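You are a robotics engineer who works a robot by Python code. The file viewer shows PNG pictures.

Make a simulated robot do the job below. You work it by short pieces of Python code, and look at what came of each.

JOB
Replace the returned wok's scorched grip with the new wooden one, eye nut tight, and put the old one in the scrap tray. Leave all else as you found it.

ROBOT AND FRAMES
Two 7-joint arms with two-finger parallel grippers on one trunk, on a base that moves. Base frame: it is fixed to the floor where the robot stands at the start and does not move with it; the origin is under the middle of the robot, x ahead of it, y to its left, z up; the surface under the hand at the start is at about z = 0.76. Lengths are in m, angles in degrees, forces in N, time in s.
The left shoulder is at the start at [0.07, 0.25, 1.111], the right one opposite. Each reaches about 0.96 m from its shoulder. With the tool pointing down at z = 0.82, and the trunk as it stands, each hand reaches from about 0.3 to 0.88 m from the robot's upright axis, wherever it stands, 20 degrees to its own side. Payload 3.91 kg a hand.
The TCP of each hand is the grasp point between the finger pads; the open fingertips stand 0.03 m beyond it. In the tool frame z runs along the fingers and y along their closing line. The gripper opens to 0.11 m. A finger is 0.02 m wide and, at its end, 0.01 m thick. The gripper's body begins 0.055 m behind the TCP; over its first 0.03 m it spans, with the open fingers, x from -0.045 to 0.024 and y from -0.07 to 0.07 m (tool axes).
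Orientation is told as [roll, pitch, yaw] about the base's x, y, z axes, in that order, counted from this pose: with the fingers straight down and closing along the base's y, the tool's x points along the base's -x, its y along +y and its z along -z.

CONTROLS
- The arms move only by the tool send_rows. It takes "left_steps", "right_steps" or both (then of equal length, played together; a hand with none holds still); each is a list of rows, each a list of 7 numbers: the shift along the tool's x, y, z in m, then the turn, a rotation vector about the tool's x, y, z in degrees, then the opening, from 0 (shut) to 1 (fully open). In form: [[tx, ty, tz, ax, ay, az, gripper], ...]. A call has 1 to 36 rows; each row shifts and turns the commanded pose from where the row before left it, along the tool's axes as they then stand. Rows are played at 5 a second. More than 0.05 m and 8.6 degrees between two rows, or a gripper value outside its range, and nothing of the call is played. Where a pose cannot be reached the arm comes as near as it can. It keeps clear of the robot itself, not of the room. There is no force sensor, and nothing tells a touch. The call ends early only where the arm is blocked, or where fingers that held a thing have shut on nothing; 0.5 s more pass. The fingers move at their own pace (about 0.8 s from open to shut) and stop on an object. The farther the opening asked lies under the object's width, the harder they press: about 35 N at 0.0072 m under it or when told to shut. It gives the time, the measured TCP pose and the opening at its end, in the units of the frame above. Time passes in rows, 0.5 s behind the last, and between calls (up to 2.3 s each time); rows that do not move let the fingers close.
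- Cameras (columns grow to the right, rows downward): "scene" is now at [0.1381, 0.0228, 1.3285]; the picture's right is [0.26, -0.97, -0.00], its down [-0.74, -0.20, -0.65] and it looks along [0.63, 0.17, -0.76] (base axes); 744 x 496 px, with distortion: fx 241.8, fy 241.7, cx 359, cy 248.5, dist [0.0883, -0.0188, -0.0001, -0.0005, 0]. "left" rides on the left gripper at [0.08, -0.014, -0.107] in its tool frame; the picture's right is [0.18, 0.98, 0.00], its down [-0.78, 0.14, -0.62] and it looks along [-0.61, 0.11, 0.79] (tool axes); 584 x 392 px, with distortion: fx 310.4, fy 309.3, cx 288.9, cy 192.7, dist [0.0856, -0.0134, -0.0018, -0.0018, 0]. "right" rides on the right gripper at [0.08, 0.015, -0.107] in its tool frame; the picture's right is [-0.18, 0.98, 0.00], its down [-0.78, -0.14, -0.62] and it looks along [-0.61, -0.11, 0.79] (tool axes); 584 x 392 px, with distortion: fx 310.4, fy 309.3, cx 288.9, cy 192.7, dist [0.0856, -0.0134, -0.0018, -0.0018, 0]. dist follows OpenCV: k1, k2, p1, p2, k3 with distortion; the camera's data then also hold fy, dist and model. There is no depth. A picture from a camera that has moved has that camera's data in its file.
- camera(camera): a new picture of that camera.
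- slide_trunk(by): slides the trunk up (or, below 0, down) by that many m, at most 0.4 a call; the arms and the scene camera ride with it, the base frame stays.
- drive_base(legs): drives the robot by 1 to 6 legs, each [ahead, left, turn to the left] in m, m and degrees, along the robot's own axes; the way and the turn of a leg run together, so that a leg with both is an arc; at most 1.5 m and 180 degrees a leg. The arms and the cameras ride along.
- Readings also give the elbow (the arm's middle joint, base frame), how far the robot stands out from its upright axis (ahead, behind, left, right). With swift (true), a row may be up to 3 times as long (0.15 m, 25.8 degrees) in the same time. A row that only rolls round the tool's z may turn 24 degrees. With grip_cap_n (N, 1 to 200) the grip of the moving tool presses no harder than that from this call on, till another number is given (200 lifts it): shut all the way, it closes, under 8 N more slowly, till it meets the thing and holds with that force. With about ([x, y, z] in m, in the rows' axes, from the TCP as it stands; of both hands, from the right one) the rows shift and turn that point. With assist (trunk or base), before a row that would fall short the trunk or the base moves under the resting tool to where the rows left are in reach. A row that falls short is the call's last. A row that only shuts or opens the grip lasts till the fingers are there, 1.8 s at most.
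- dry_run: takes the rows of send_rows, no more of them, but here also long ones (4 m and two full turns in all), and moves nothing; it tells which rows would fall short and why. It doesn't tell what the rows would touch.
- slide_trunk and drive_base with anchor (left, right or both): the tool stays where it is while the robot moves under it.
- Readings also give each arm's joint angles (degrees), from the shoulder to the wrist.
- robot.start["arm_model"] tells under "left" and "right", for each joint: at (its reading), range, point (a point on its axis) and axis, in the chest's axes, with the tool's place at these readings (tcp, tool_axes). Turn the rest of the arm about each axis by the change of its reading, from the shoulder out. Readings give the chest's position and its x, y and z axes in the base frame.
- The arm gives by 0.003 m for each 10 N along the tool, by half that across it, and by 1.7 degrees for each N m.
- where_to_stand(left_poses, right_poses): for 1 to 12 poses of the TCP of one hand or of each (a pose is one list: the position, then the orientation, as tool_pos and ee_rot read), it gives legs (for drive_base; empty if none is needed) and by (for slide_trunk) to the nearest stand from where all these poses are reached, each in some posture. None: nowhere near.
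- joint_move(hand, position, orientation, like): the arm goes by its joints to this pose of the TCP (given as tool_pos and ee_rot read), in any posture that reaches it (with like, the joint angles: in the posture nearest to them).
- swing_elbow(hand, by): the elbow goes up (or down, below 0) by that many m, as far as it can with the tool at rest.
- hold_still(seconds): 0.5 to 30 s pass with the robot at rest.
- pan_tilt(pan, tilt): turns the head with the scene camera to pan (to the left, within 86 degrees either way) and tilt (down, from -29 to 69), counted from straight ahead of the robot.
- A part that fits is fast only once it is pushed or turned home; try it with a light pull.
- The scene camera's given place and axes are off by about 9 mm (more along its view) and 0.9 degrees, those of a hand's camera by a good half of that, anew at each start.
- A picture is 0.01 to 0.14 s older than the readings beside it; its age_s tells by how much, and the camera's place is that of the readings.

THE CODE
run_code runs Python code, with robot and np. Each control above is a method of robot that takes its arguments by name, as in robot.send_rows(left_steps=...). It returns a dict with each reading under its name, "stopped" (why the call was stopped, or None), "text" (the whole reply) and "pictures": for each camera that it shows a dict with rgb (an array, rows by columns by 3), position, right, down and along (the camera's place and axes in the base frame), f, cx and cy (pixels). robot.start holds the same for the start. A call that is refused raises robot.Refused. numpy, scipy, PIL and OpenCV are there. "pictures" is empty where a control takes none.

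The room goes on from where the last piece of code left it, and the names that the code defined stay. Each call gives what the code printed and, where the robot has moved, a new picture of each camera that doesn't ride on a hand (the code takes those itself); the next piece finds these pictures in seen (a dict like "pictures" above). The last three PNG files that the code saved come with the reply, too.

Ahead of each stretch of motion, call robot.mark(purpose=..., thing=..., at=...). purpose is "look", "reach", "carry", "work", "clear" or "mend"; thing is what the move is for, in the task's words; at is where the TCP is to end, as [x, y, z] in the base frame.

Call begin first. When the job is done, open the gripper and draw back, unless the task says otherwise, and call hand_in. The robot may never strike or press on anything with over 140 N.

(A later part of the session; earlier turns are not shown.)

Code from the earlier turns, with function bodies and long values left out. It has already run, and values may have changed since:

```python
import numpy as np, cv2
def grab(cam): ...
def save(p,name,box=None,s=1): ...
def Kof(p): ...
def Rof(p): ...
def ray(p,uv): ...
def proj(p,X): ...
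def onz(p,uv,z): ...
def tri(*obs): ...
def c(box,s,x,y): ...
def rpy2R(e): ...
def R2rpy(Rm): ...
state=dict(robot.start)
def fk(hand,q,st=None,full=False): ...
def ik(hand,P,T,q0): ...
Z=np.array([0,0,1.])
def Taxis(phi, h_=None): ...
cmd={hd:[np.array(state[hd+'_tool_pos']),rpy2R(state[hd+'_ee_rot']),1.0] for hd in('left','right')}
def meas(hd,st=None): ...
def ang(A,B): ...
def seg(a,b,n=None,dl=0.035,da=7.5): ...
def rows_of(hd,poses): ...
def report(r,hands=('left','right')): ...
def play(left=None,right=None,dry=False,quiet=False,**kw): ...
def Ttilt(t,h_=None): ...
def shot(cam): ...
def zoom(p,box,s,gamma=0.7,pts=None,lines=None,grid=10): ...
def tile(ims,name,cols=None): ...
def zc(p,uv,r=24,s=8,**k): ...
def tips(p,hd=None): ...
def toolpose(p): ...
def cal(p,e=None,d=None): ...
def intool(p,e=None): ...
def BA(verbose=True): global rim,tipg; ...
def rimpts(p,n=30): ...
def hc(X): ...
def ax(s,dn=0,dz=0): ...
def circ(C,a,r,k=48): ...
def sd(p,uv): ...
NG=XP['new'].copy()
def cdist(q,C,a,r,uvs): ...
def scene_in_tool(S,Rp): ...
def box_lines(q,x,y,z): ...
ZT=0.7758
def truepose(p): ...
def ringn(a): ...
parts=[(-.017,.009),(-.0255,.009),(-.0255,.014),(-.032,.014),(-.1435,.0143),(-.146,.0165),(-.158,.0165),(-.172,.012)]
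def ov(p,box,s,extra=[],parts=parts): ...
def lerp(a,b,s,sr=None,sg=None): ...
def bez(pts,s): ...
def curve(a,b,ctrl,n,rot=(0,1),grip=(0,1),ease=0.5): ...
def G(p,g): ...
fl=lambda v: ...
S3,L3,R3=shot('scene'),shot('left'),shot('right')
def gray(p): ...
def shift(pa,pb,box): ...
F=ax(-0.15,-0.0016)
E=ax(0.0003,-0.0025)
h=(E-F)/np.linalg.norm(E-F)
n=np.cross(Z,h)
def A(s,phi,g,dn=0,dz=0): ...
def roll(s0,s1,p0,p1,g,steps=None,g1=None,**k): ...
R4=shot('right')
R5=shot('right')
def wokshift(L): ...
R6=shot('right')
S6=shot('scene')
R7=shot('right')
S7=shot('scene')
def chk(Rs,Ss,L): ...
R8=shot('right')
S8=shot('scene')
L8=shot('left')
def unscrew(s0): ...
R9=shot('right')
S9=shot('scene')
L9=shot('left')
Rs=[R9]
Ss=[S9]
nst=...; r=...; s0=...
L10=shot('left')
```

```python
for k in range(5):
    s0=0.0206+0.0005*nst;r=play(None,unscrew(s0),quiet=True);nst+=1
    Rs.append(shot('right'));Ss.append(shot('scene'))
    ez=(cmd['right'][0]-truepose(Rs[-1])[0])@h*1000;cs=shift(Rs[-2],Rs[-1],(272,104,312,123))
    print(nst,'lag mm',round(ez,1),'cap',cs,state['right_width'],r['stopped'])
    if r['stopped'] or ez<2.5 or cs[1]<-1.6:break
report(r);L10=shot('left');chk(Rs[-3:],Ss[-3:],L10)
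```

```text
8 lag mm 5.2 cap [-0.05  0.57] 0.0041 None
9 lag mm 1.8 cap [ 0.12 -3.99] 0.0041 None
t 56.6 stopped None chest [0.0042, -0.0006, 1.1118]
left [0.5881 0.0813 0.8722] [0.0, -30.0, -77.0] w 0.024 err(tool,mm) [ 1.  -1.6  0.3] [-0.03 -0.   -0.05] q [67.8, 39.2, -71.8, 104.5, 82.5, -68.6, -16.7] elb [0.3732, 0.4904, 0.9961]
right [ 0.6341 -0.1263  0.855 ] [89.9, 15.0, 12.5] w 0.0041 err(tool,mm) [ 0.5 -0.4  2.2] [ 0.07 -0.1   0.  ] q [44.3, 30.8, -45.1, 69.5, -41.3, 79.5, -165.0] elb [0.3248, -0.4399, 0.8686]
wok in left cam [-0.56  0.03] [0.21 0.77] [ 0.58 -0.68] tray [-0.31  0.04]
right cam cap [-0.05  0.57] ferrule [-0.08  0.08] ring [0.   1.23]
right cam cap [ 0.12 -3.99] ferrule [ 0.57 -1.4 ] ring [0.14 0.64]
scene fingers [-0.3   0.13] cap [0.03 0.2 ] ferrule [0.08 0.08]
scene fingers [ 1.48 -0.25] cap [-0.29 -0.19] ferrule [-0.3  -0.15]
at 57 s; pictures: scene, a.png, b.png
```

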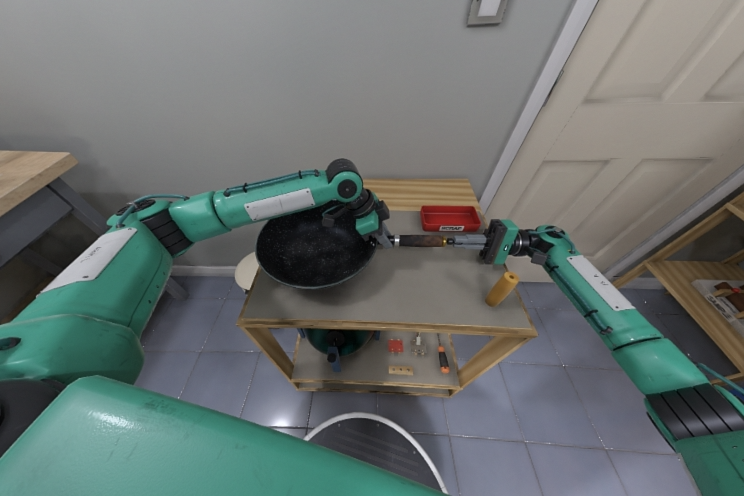

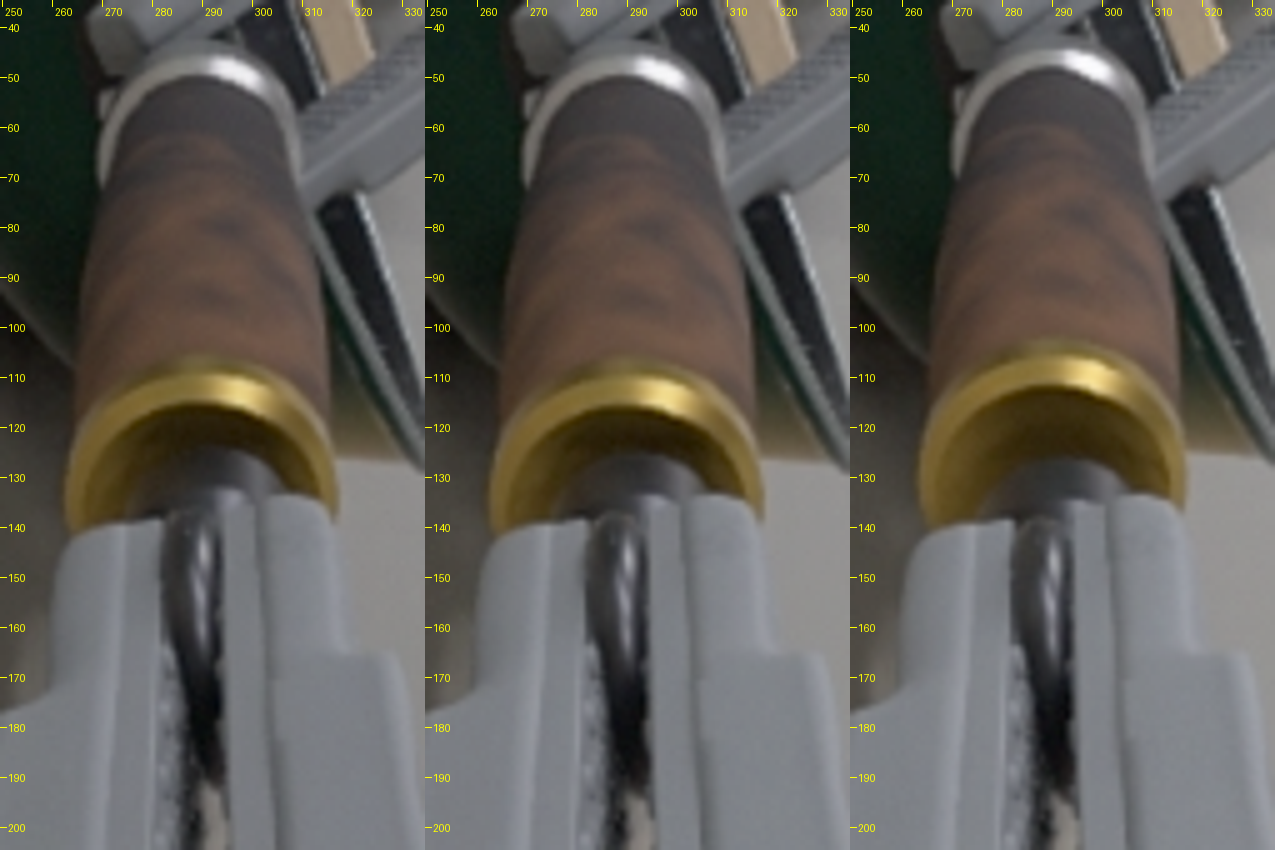

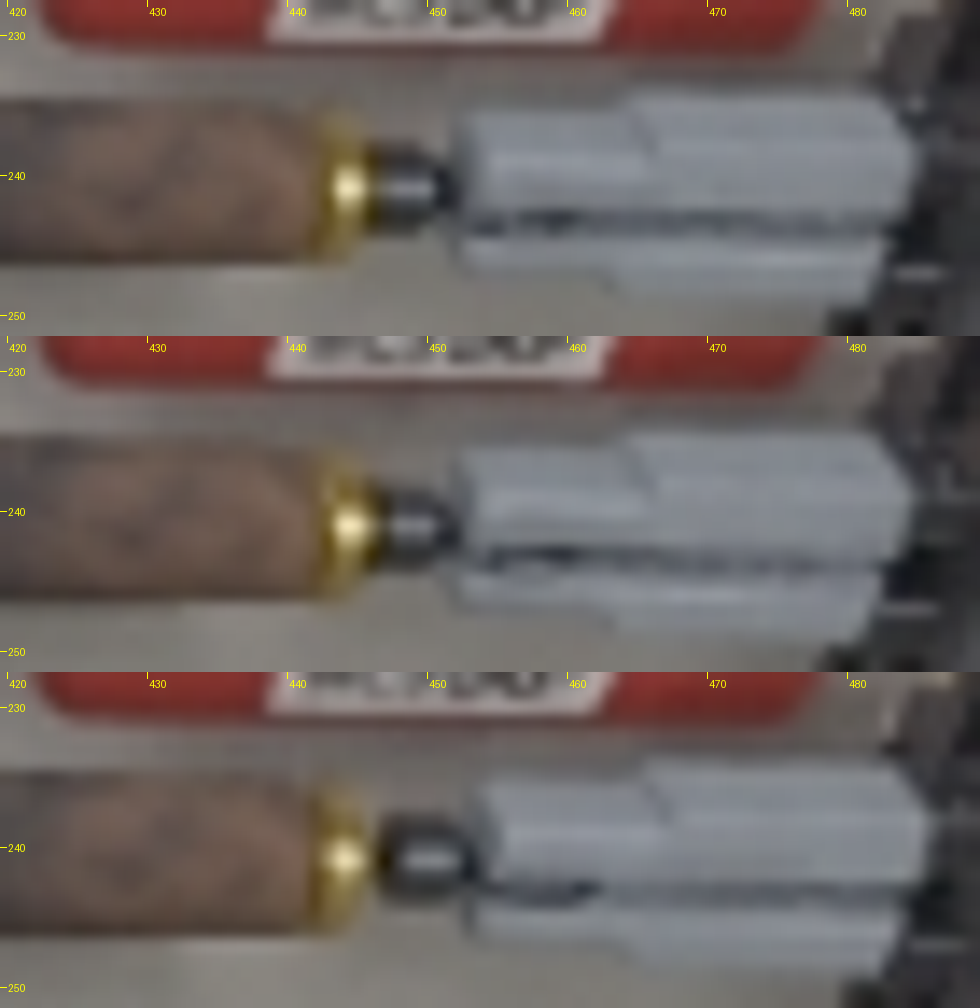

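```python
Rfree=Rs[-1]
def Tdown(xdir):
    x=np.array(xdir,float);x/=np.linalg.norm(x);z=-Z;return np.stack([x,np.cross(z,x),z],1)
def H(s,nn,z): return np.r_[(E+s*h+nn*n)[:2],z]
NUTP=H(-0.035,-0.135,ZT)
robot.mark(purpose='carry',thing="eye nut",at=fl(NUTP+0.044*Z))
r=play(None,[A(0.036,165,0),A(0.050,165,0)])
R11=shot('right');S11=shot('scene');L11=shot('left')
tile([ov(R11,(250,35,335,205),6,parts=parts[2:]),zoom(L11,(230,170,320,275),6)],'a.png')
zoom(S11,(420,228,490,252),16).save('b.png')
```

```text
t 57.5 stopped None chest [0.0042, -0.0006, 1.1118]
left [0.588  0.0813 0.8722] [0.0, -30.0, -77.0] w 0.024 err(tool,mm) [ 1.  -1.7  0.3] [-0.03 -0.   -0.05] q [67.8, 39.2, -71.8, 104.5, 82.6, -68.6, -16.7] elb [0.3732, 0.4904, 0.9961]
right [ 0.638  -0.1461  0.8554] [89.9, 15.0, 12.5] w 0.0041 err(tool,mm) [ 1.1 -0.2  2.7] [ 0.07 -0.1   0.  ] q [44.7, 31.7, -44.4, 67.8, -40.8, 81.8, -165.5] elb [0.3243, -0.4463, 0.8749]
at 58 s; pictures: scene, a.png, b.png
```

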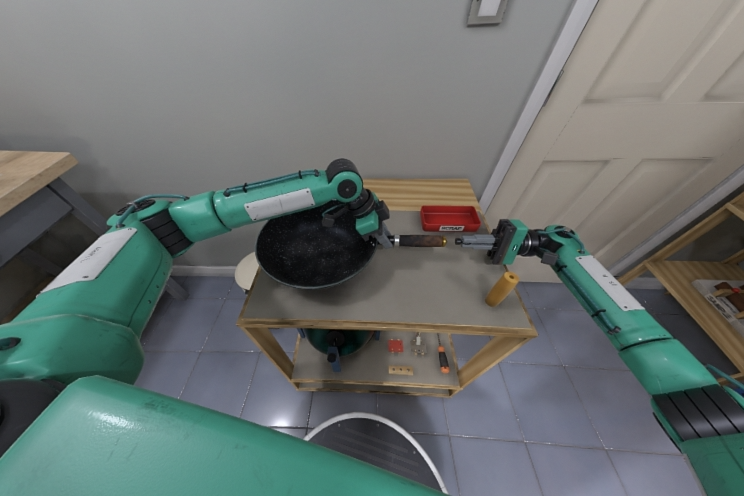

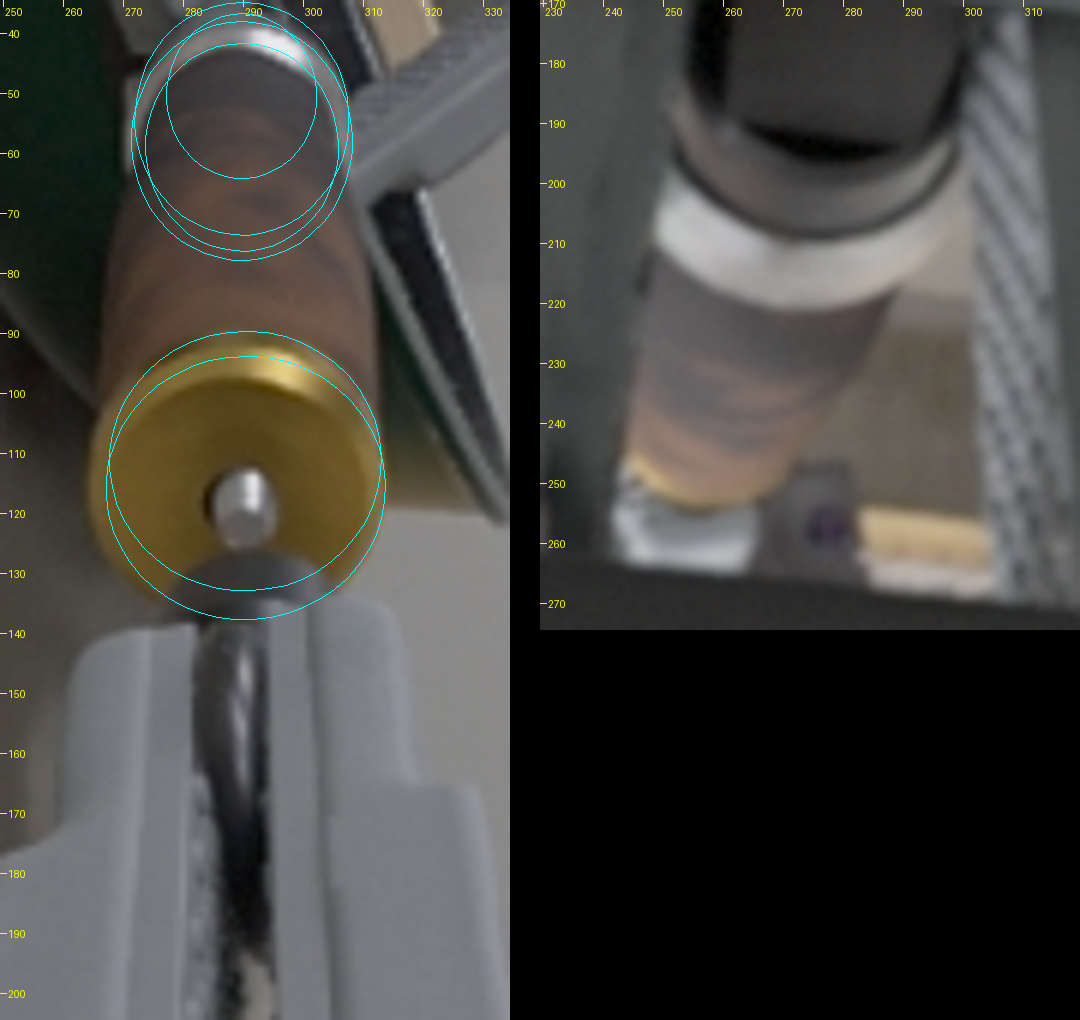

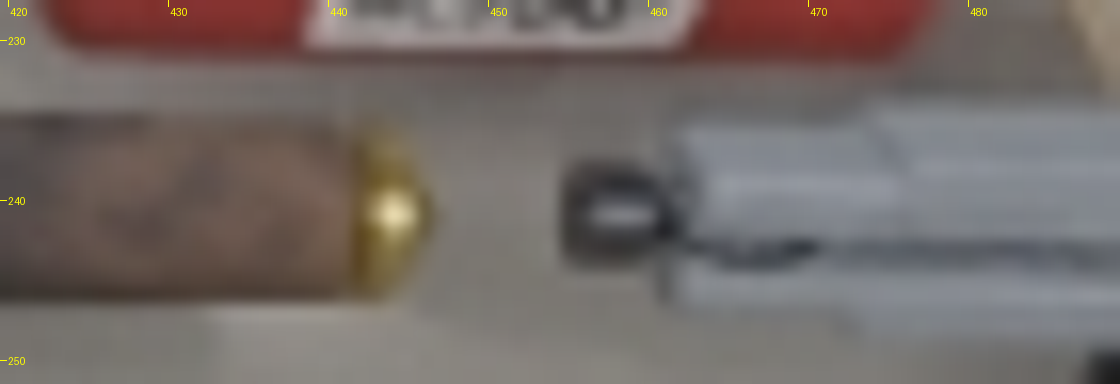

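```python
bb=(420,228)
for nm,uv in dict(base=(562,215),tip=(668,245),rod=(436,215),capin=(352,215)).items():print(nm,sd(S11,c(bb,16,*uv)))
print('tcp',hc(truepose(R11)[0]))
for p in (R3,R4,R5,R6,R7,R8,*Rs,R11): print(((hc(truepose(p)[0])-hc(p['cmd'][0]))*1000).round(1),((hc(fk('right',p['st']['right_joint angles'],p['st'])[0])-hc(p['cmd'][0]))*1000).round(1))
def boxpts(x,y,z,m=4): return np.array([[a,b,c_] for a in np.linspace(*x,m) for b in np.linspace(*y,m+2) for c_ in np.linspace(*z,m)])
def handpts(g):
    w=g*0.11/2
    return dict(fing=np.r_[boxpts((-.01,.01),(w,w+.01),(0,.03)),boxpts((-.01,.01),(-w,-w-.01),(0,.03)),boxpts((-.01,.01),(w,w+.015),(-.06,0)),boxpts((-.01,.01),(-w,-w-.015),(-.06,0))],
      body=np.r_[boxpts((-.024,.024),(-.058,.058),(-.1,-.055),6),boxpts((-.045,0),(-.03,.03),(-.1,-.055))],cam=boxpts((.065,.106),(0,.03),(-.145,-.095)),
      wrist=np.concatenate([circ(np.array([0,0,z_]),Z,.04 if z_>-.15 else .055,12) for z_ in(-.11,-.14,-.17,-.2,-.23)]))
def dcyl(X,a,b,r):
    L=np.linalg.norm(b-a);u=(b-a)/L;t=(X-a)@u;rad=np.linalg.norm(X-a-np.outer(t,u),axis=1)-r;e=np.maximum(-t,t-L)
    return np.where((rad<0)&(e<0),np.maximum(rad,e),np.hypot(np.maximum(rad,0),np.maximum(e,0)))
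def dleft(X):
    P,T,_=cmd['left'];hp=handpts(0.22);hp['cam']=hp['cam']*[1,-1,1];Y=P+np.concatenate(list(hp.values()))@T.T
    from scipy.spatial import cKDTree;return cKDTree(Y).query(X)[0]
OBS={'table':lambda X:X[:,2]-ZT,'new':lambda X:dcyl(X,np.r_[NG[:2],ZT],NG,.016),'handle':lambda X:dcyl(X,ax(-.2),ax(-.024),.016),'left':dleft}
def clear(poses,start=None,held=None):
    ps=[start or cmd['right']]+poses;out={}
    for i,(a,b) in enumerate(zip(ps,ps[1:])):
        for s in(.33,.66,1):
            P,T,g=lerp(a,b,s);hp=handpts(g)
            if held is not None:hp['held']=held
            for pn,pp in hp.items():
                X=P+pp@T.T
                for on,f in OBS.items():
                    d=f(X).min()
                    if d<out.get((on,pn),(0.035,))[0]:out[(on,pn)]=(round(float(d),4),i)
    print(out,'max step',max(np.linalg.norm(a[0]-b[0]) for a,b in zip(ps,ps[1:])).round(3),max(ang(a[1],b[1]) for a,b in zip(ps,ps[1:])).round(1))
TN=Tdown(-n*np.cos(np.radians(15))-h*np.sin(np.radians(15)))
Npre=[NUTP+0.057*Z,TN,0]
pr=curve(cmd['right'],Npre,[H(0.04,-0.02,0.90),NUTP+0.14*Z+0.03*n],12,rot=(0,0.93))
nutpts=np.concatenate([circ(np.array([0,0,z_]),Z,.009,9) for z_ in(.035,.046)])
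clear(pr,held=nutpts);r=play(None,pr,dry=True)
```

```text
base [ 0.0011 -0.0001]
tip [ 0.0179 -0.0046]
rod [-0.0189 -0.0007]
capin [-0.0323 -0.001 ]
tcp [ 0.0482 -0.0003  0.8557]
[-0.   0.4  0.8] [-0.9 -3.5  2.3]
[-0.2  0.8  0.6] [-1.2 -3.   2.1]
[0.1 0.8 0.2] [-1.  -3.   2.1]
[-0.1 -0.6 -0.7] [-0.6 -4.1  2. ]
[-0.9 -1.1  0.5] [-1.1 -4.1  2.8]
[-3.9 -0.5 -0.2] [-3.8 -4.1  2.4]
[-3.3 -0.2  0.1] [-5.5 -4.6  2. ]
[-3.8  0.5 -0.1] [-5.7 -4.3  1.8]
[-3.6 -0.7 -0.3] [-5.7 -4.6  3.4]
[-5.  -1.2  0.4] [-5.1 -4.5  2.5]
[-4.6 -0.7 -0.2] [-5.1 -4.6  3. ]
[-5.2  0.1 -0.4] [-5.9 -4.4  3.7]
[-1.8 -1.1  0.2] [-1.9 -4.5  2.8]
[-1.8 -0.3  0.4] [-2.  -4.3  3.6]
{('table', 'body'): (0.0221, 0), ('handle', 'held'): (0.0142, 3), ('handle', 'fing'): (0.025, 4), ('new', 'body'): (0.0183, 5), ('table', 'held'): (0.011, 11), ('table', 'fing'): (0.027, 11)} max step 0.021 8.1
every row is in reach
at 58 s; pictures: scene
```

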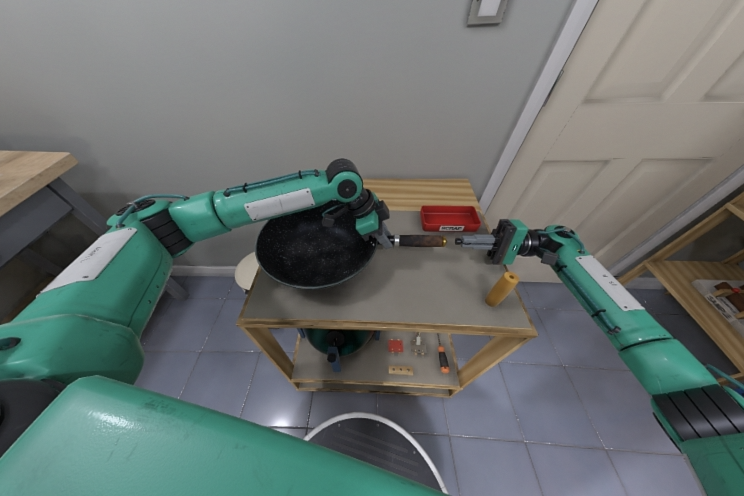

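```python
Npre=[NUTP+0.054*Z,TN,0]
pr=curve(cmd['right'],Npre,[H(0.04,-0.01,0.915),NUTP+0.15*Z+0.03*n],12,rot=(0,0.93))+[[NUTP+0.049*Z,TN,0],[NUTP+0.045*Z,TN,0]]
clear(pr,held=nutpts)
r=play(None,pr)
R12=shot('right');S12=shot('scene');L12=shot('left')
print(hc(truepose(R12)[0]),hc(cmd['right'][0]),'ring',shift(R11,R12,(283,136,294,165)))
nutc=[circ(NUTP,Z,.009),circ(NUTP+0.009*Z,Z,.009)]
tile([ov(R12,(250,100,335,205),6,nutc,[]),ov(S12,(420,240,490,320),8,nutc,[])],'a.png')
ov(L12,(0,80,250,260),4,nutc,[]).save('b.png')
```

```text
{('table', 'body'): (0.0228, 0), ('handle', 'held'): (0.0144, 3), ('handle', 'fing'): (0.0273, 4), ('new', 'body'): (0.0279, 5), ('table', 'held'): (-0.001, 13), ('table', 'fing'): (0.015, 13)} max step 0.022 8.1
t 60.7 stopped None chest [0.004, -0.0003, 1.112]
left [0.5879 0.0814 0.8722] [0.0, -30.1, -77.1] w 0.024 err(tool,mm) [ 1.1 -1.8  0.3] [ 0.02 -0.1   0.04] q [67.8, 39.2, -71.8, 104.4, 82.6, -68.6, -16.8] elb [0.3732, 0.4904, 0.9961]
right [ 0.4878 -0.0921  0.8207] [-0.1, -0.4, -2.6] w 0.0041 err(tool,mm) [1.7 2.8 0.1] [ 0.1 -0.4  0.2] q [71.7, 33.3, -84.4, 114.0, -106.3, 92.1, -97.7] elb [0.402, -0.4498, 1.004]
[-0.0377 -0.1353  0.8209] [-0.035  -0.135   0.8208] ring [-0.66 10.85]
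at 61 s; pictures: scene, a.png, b.png
```

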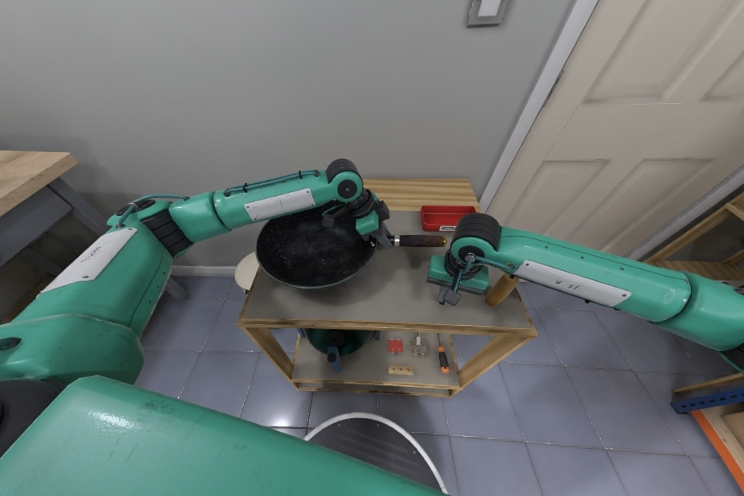

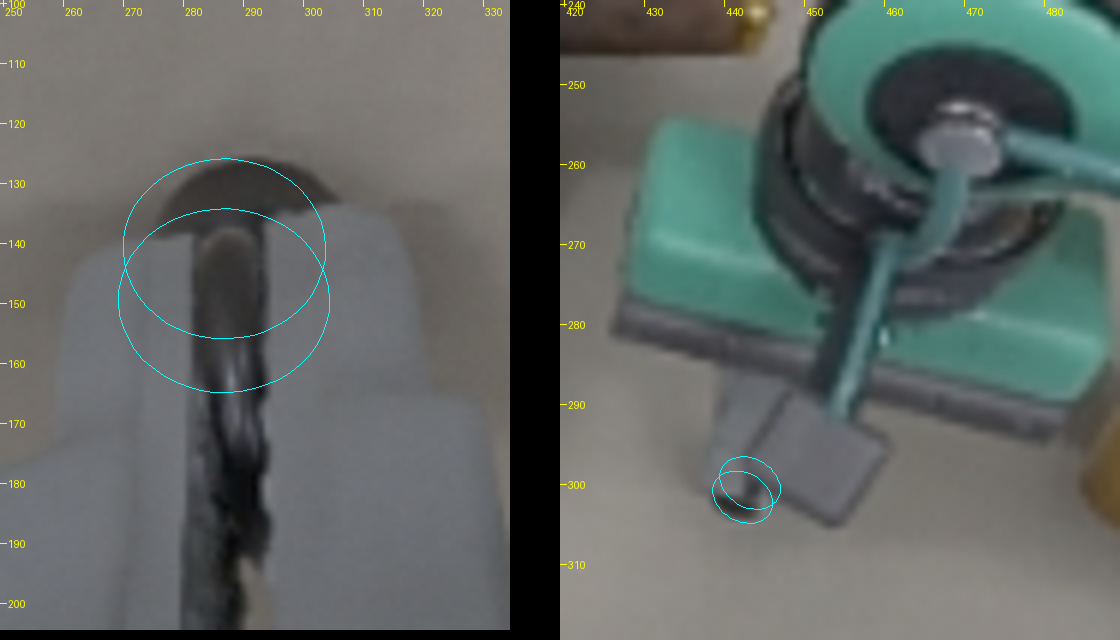

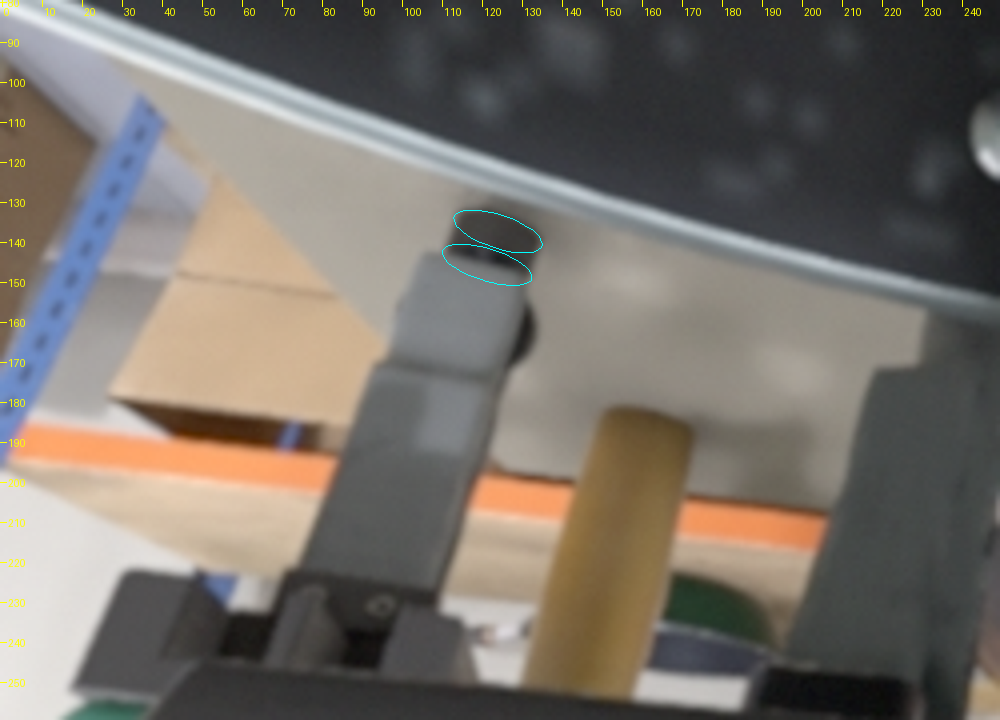

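```python
cmd['right'][0]=cmd['right'][0]-0.002*h
NUTG=list(cmd['right'])
OBS['nut']=lambda X:dcyl(X,NUTG[0]*[1,1,0]+ZT*Z,NUTG[0]*[1,1,0]+(ZT+.04)*Z,.0135)
up=[G(NUTG,0.12),[NUTG[0]+0.008*Z,TN,0.25],[NUTG[0]+0.026*Z,TN,0.36]]
Cpre=A(0.016,90,0.42)
pr=curve(up[-1],Cpre,[NUTG[0]+0.13*Z,ax(0.06,-0.01,0.04)],16,ease=0.2,grip=(0,.2))
clear(pr,up[-1])
robot.mark(purpose='reach',thing="brass end cap of the grip",at=fl(ax(0.0)))
r=play(None,up+pr)
R13=shot('right');S13=shot('scene');L13=shot('left')
parts=[(-.020,.003),(-.0255,.003),(-.0255,.0147),(-.032,.0147),(-.1435,.0143),(-.146,.0165)]
tile([ov(R13,(240,35,345,205),6,parts=parts),ov(L13,(80,110,180,200),6,nutc,[])],'a.png')
zoom(S13,(420,228,490,252),16).save('b.png')
```

```text
{('nut', 'fing'): (0.0084, 0), ('handle', 'fing'): (0.0124, 15), ('table', 'wrist'): (0.0245, 15), ('table', 'body'): (0.0345, 15)} max step 0.016 7.0
t 64.9 stopped None chest [0.0045, 0.0012, 1.1108]
left [0.5878 0.0815 0.8722] [0.0, -30.0, -77.1] w 0.024 err(tool,mm) [ 1.2 -1.9  0.2] [ 0.02 -0.    0.04] q [67.8, 39.2, -71.8, 104.5, 82.5, -68.6, -16.8] elb [0.3704, 0.4898, 0.9974]
right [ 0.632  -0.1149  0.8551] [-31.0, 89.9, -108.4] w 0.0461 err(tool,mm) [-0.2 -0.2  0.4] [-0.   -0.09  0.05] q [47.9, 32.7, -53.4, 70.0, -35.1, 75.8, -93.0] elb [0.3342, -0.4555, 0.8888]
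at 65 s; pictures: scene, a.png, b.png
```

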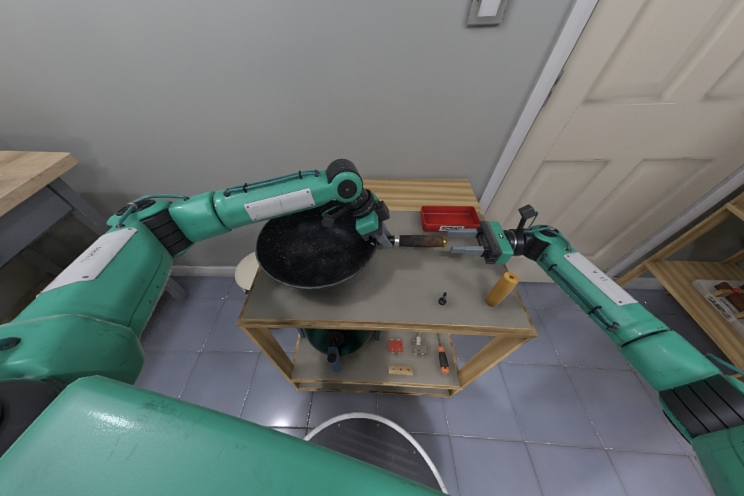

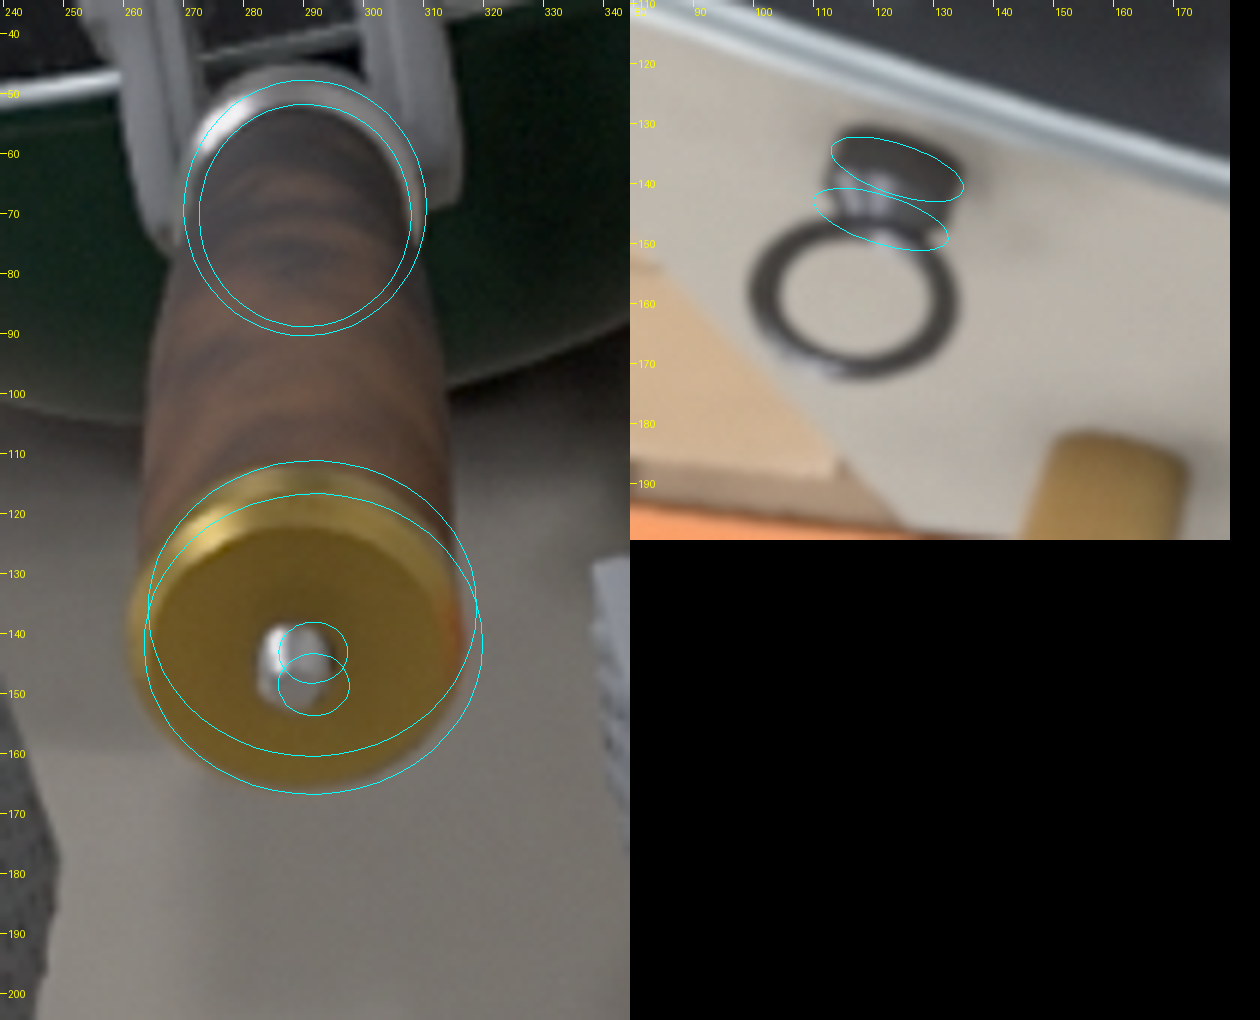

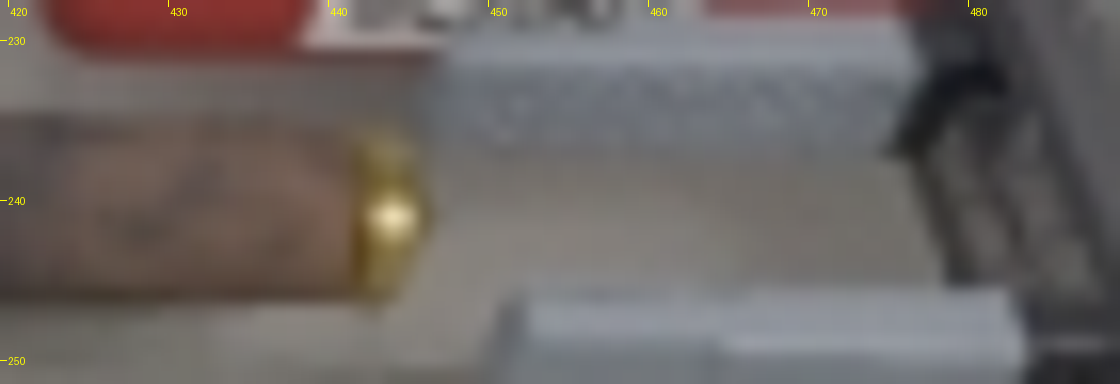

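```python
def tp_on(p,uv,z):
    return onz(intool(p),uv,z)
print('rod tip in tool',tp_on(R13,(288.3,147.9),0.036),'R11',tp_on(R11,(288.8,121.4),0.0685))
print('cap face in tool',tp_on(R13,(288.7,143.5),0.0415))
print(hc(truepose(R13)[0]));wokshift(L11);wokshift(L13)
for nm,uv in dict(rod=(432,215),capin=(352,215)).items():print(nm,sd(S13,c(bb,16,*uv)))
P,T=truepose(R13);print((proj(cal(S13),[P+T@np.array([x,-0.0237,0.0295]) for x in(.01,-.01)])+.5-bb)*16)
E=ax(0,-0.0012);F=F-0.0006*n;h=(E-F)/np.linalg.norm(E-F);n=np.cross(Z,h)
CG=A(-0.0028,90,0.36,dn=-0.0003,dz=-0.0005)
r=play(None,[lerp(cmd['right'],CG,s) for s in(.4,.8,1)]+[G(CG,0)])
R14=shot('right');S14=shot('scene');L14=shot('left')
tile([ov(R14,(225,35,360,205),6,parts=parts)],'a.png')
zoom(S14,(420,228,490,252),16).save('b.png');wokshift(L14)
```

```text
rod tip in tool [ 0.0004 -0.0015  0.036 ] R11 [-0.0005 -0.0013  0.0685]
cap face in tool [-0.0002 -0.0014  0.0415]
[ 0.0157 -0.0002  0.8556]
wok in left cam [-0.57  0.02] [0.2  0.78] [ 0.55 -0.67] tray [-0.28  0.04]
wok in left cam [-0.54  0.01] [0.38 0.72] [ 0.22 -0.74] tray [0.06 0.11]
rod [-0.0195 -0.0002]
capin [-0.0323 -0.0006]
[[516.0835 282.574 ]
 [480.499  364.2302]]
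t 66.8 stopped None chest [0.0044, 0.0013, 1.1107]
left [0.5878 0.0815 0.8722] [0.0, -30.0, -77.1] w 0.024 err(tool,mm) [ 1.2 -1.9  0.2] [ 0.02 -0.    0.04] q [67.7, 39.2, -71.8, 104.5, 82.5, -68.6, -16.8] elb [0.3704, 0.4898, 0.9974]
right [ 0.627  -0.0966  0.8553] [18.0, 89.8, -59.4] w 0.0287 err(tool,mm) [0.5 0.4 0.6] [ 0.23 -0.19 -0.06] q [47.4, 31.8, -53.7, 71.8, -35.9, 73.4, -92.5] elb [0.3356, -0.4456, 0.8873]
wok in left cam [-0.52  0.01] [0.35 0.8 ] [ 0.54 -0.66] tray [0.14 0.08]
at 67 s; pictures: scene, a.png, b.png
```

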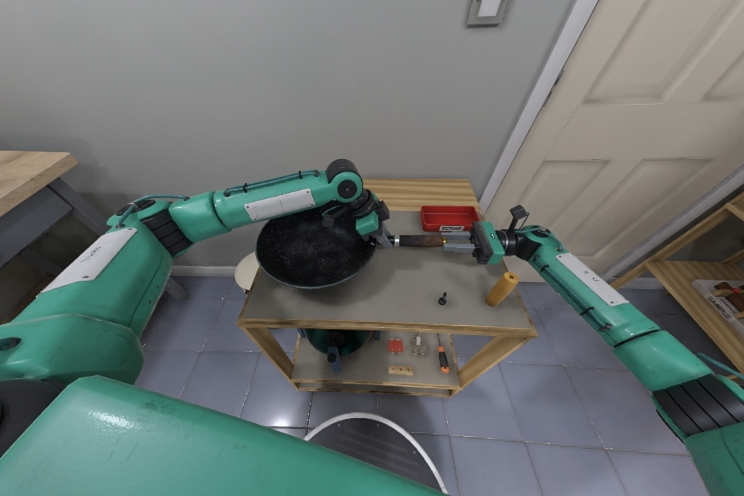

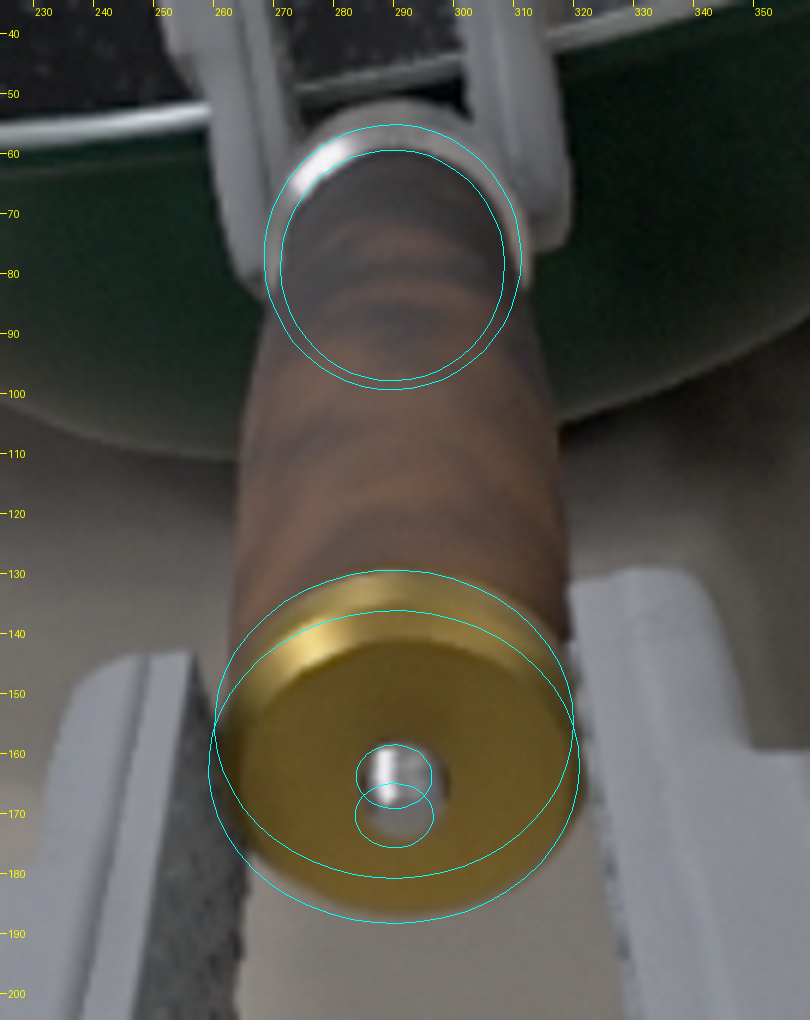

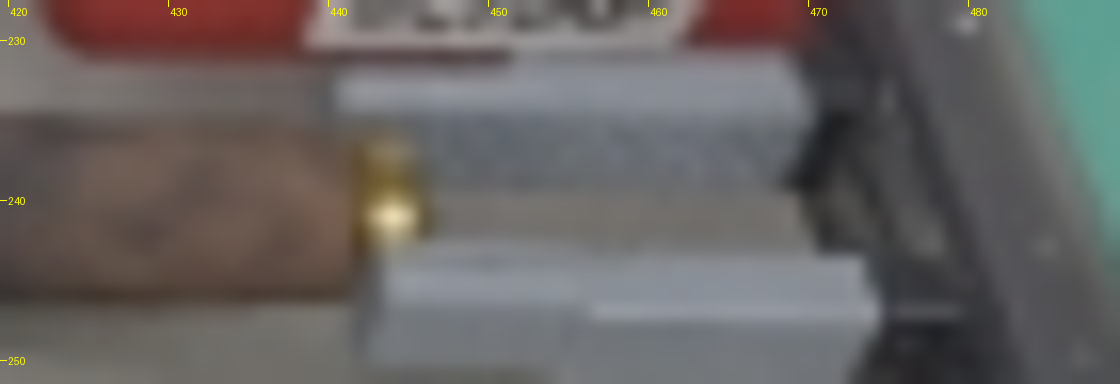

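```python
CAPP=H(-0.03,-0.078,ZT)
robot.mark(purpose='carry',thing="brass end cap of the grip",at=fl(CAPP+0.03*Z))
r=play(None,[A(s,90,0,dn=-0.0001,dz=-0.0002) for s in(0.002,0.012,0.024)])
R15=shot('right');S15=shot('scene');L15=shot('left')
tile([ov(R15,(225,35,360,205),6,parts=[])],'a.png')
zoom(S15,(385,228,490,252),12).save('b.png');wokshift(L15)
TC=Tdown(-h)
for sp,nn in((-0.03,-0.078),(0.015,-0.05),(0.02,-0.02),(-0.075,-0.1),(-0.005,-0.085)):
    cp=H(sp,nn,ZT);pr=curve(cmd['right'],[cp+0.04*Z,TC,0.26],[H(0.03,-0.01,0.89),cp+0.12*Z],12,rot=(0,.93))+[[cp+0.03*Z,TC,0.38]];print(sp,nn);clear(pr,G(cmd['right'],.26))
```

```text
t 67.8 stopped None chest [0.0044, 0.0011, 1.1107]
left [0.5877 0.0814 0.8722] [-0.2, -30.1, -77.3] w 0.024 err(tool,mm) [ 1.1 -2.   0.3] [ 0.32 -0.1   0.21] q [67.7, 39.2, -71.8, 104.5, 82.6, -68.6, -16.8] elb [0.3704, 0.4898, 0.9974]
right [ 0.6327 -0.1225  0.855 ] [15.0, 89.7, -62.3] w 0.0287 err(tool,mm) [-0.1  0.2  0.8] [ 0.33 -0.29 -0.08] q [47.6, 33.1, -52.8, 69.9, -35.2, 76.5, -93.2] elb [0.3319, -0.4564, 0.891]
wok in left cam [-0.5   0.01] [0.7 0.9] [ 0.52 -0.63] tray [0.43 0.08]
-0.03 -0.078
{('handle', 'fing'): (0.0045, 4), ('table', 'wrist'): (0.034, 0), ('new', 'body'): (0.0271, 5), ('nut', 'fing'): (0.0068, 12), ('handle', 'body'): (0.0047, 12), ('table', 'fing'): (0.0, 12)} max step 0.015 8.1
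0.015 -0.05
{('handle', 'fing'): (0.0176, 1), ('table', 'wrist'): (0.034, 0), ('new', 'body'): (0.0238, 9), ('table', 'fing'): (0.0, 12), ('handle', 'body'): (0.015, 12), ('handle', 'cam'): (0.0337, 12)} max step 0.014 8.1
0.02 -0.02
{('handle', 'fing'): (0.0177, 0), ('table', 'wrist'): (0.034, 0), ('table', 'fing'): (0.0, 12), ('handle', 'body'): (0.02, 12), ('handle', 'cam'): (0.0295, 12)} max step 0.014 8.1
-0.075 -0.1
{('handle', 'fing'): (0.0009, 4), ('table', 'wrist'): (0.034, 0), ('new', 'body'): (0.0267, 4), ('nut', 'fing'): (0.015, 12), ('table', 'fing'): (0.0, 12), ('left', 'cam'): (0.0171, 12), ('handle', 'body'): (0.0264, 12)} max step 0.022 8.1
-0.005 -0.085
{('handle', 'fing'): (0.0125, 4), ('table', 'wrist'): (0.034, 0), ('new', 'body'): (0.0175, 8), ('nut', 'fing'): (0.0116, 12), ('table', 'fing'): (0.0, 12), ('handle', 'body'): (0.0116, 12)} max step 0.014 8.1
at 68 s; pictures: scene, a.png, b.png
```

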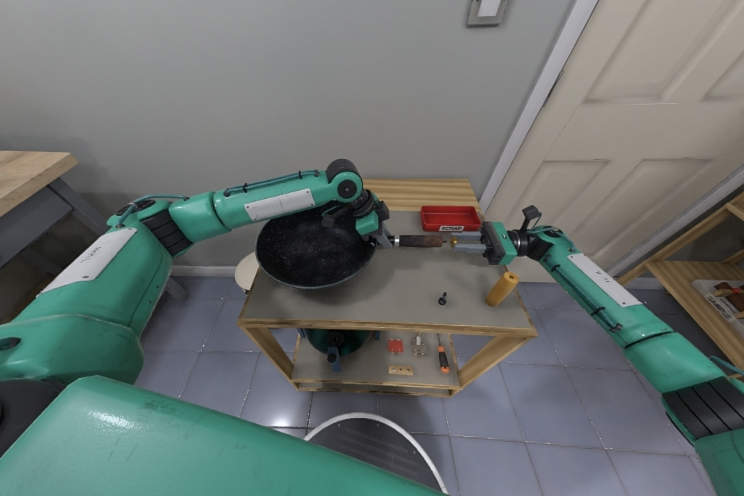

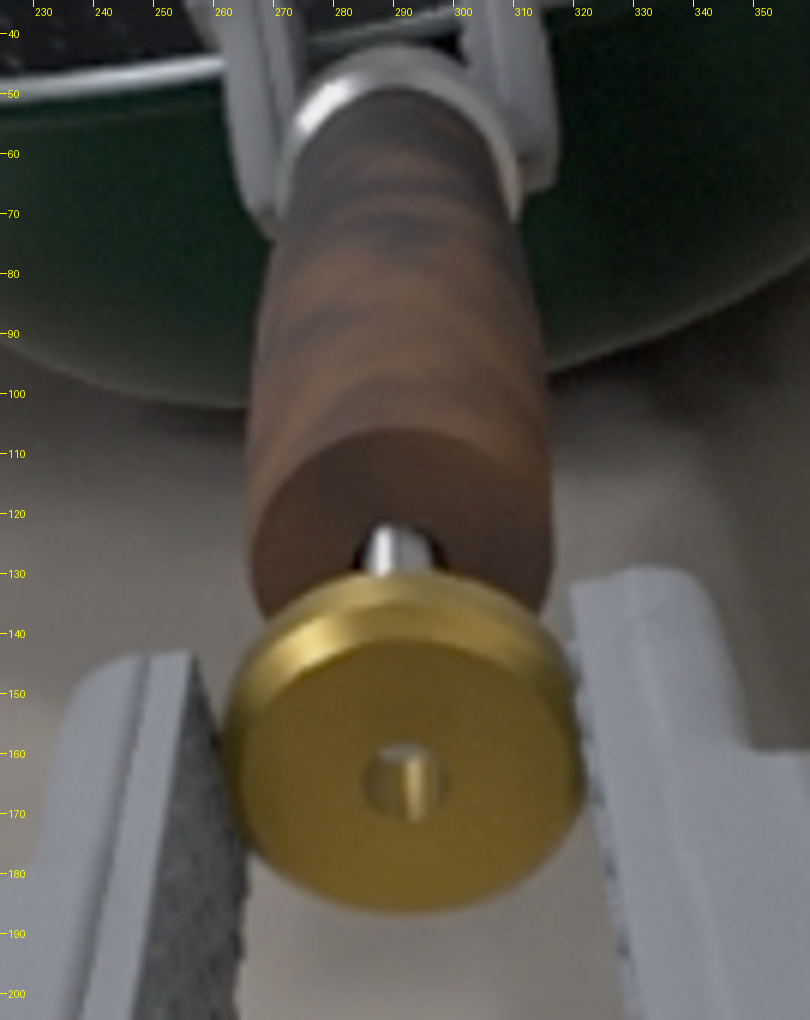

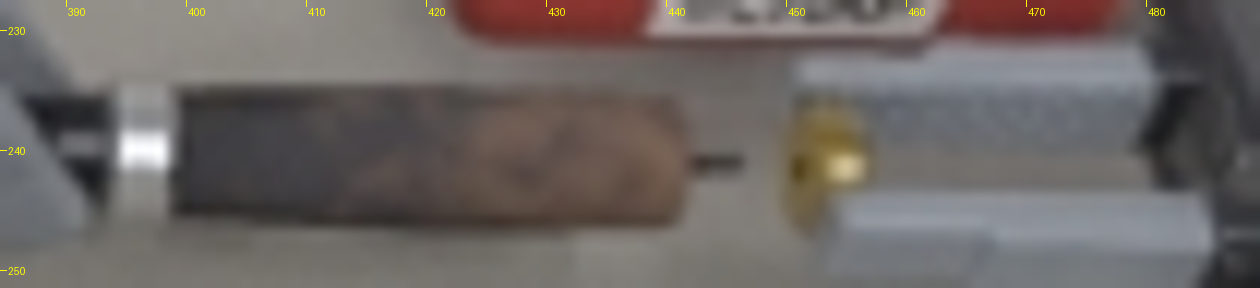

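```python
CAPP=H(0.035,0.0,ZT);CAPOFF=list(cmd['right'])
robot.mark(purpose='carry',thing="brass end cap of the grip",at=fl(CAPP+0.029*Z))
pr=curve(cmd['right'],[CAPP+0.039*Z,TC,0],[H(0.035,0,0.862)],12,rot=(0,.93))+[[CAPP+0.033*Z,TC,0],[CAPP+0.029*Z,TC,0]]
clear([G(p,.26) for p in pr],G(cmd['right'],.26))
r=play(None,pr)
R16=shot('right');S16=shot('scene');L16=shot('left')
print(hc(truepose(R16)[0]),hc(cmd['right'][0]))
tile([zoom(p,(225,110,360,205),5) for p in(R15,R16)],'a.png')
save(R16,'r.png',None,2)
```

```text
{('handle', 'fing'): (0.0179, 0), ('table', 'wrist'): (0.0325, 0), ('table', 'fing'): (-0.001, 13), ('handle', 'cam'): (0.0285, 13)} max step 0.006 8.1
t 71.0 stopped None chest [0.0043, 0.0006, 1.1104]
left [0.5879 0.0815 0.8721] [-0.2, -30.1, -77.0] w 0.024 err(tool,mm) [ 1.2 -1.8  0.3] [ 0.17 -0.1  -0.05] q [67.9, 39.2, -71.7, 104.5, 82.6, -68.7, -16.7] elb [0.3685, 0.4874, 0.991]
right [ 0.6356 -0.133   0.8039] [0.2, -0.1, -77.8] w 0.0287 err(tool,mm) [1.  0.7 0.9] [-0.2  -0.1   0.17] q [79.8, 30.3, -91.6, 87.8, -99.1, 82.7, -44.0] elb [0.4191, -0.4335, 1.0456]
[0.0348 0.0004 0.8048] [0.035  0.     0.8048]
at 71 s; pictures: scene, a.png, r.png
```

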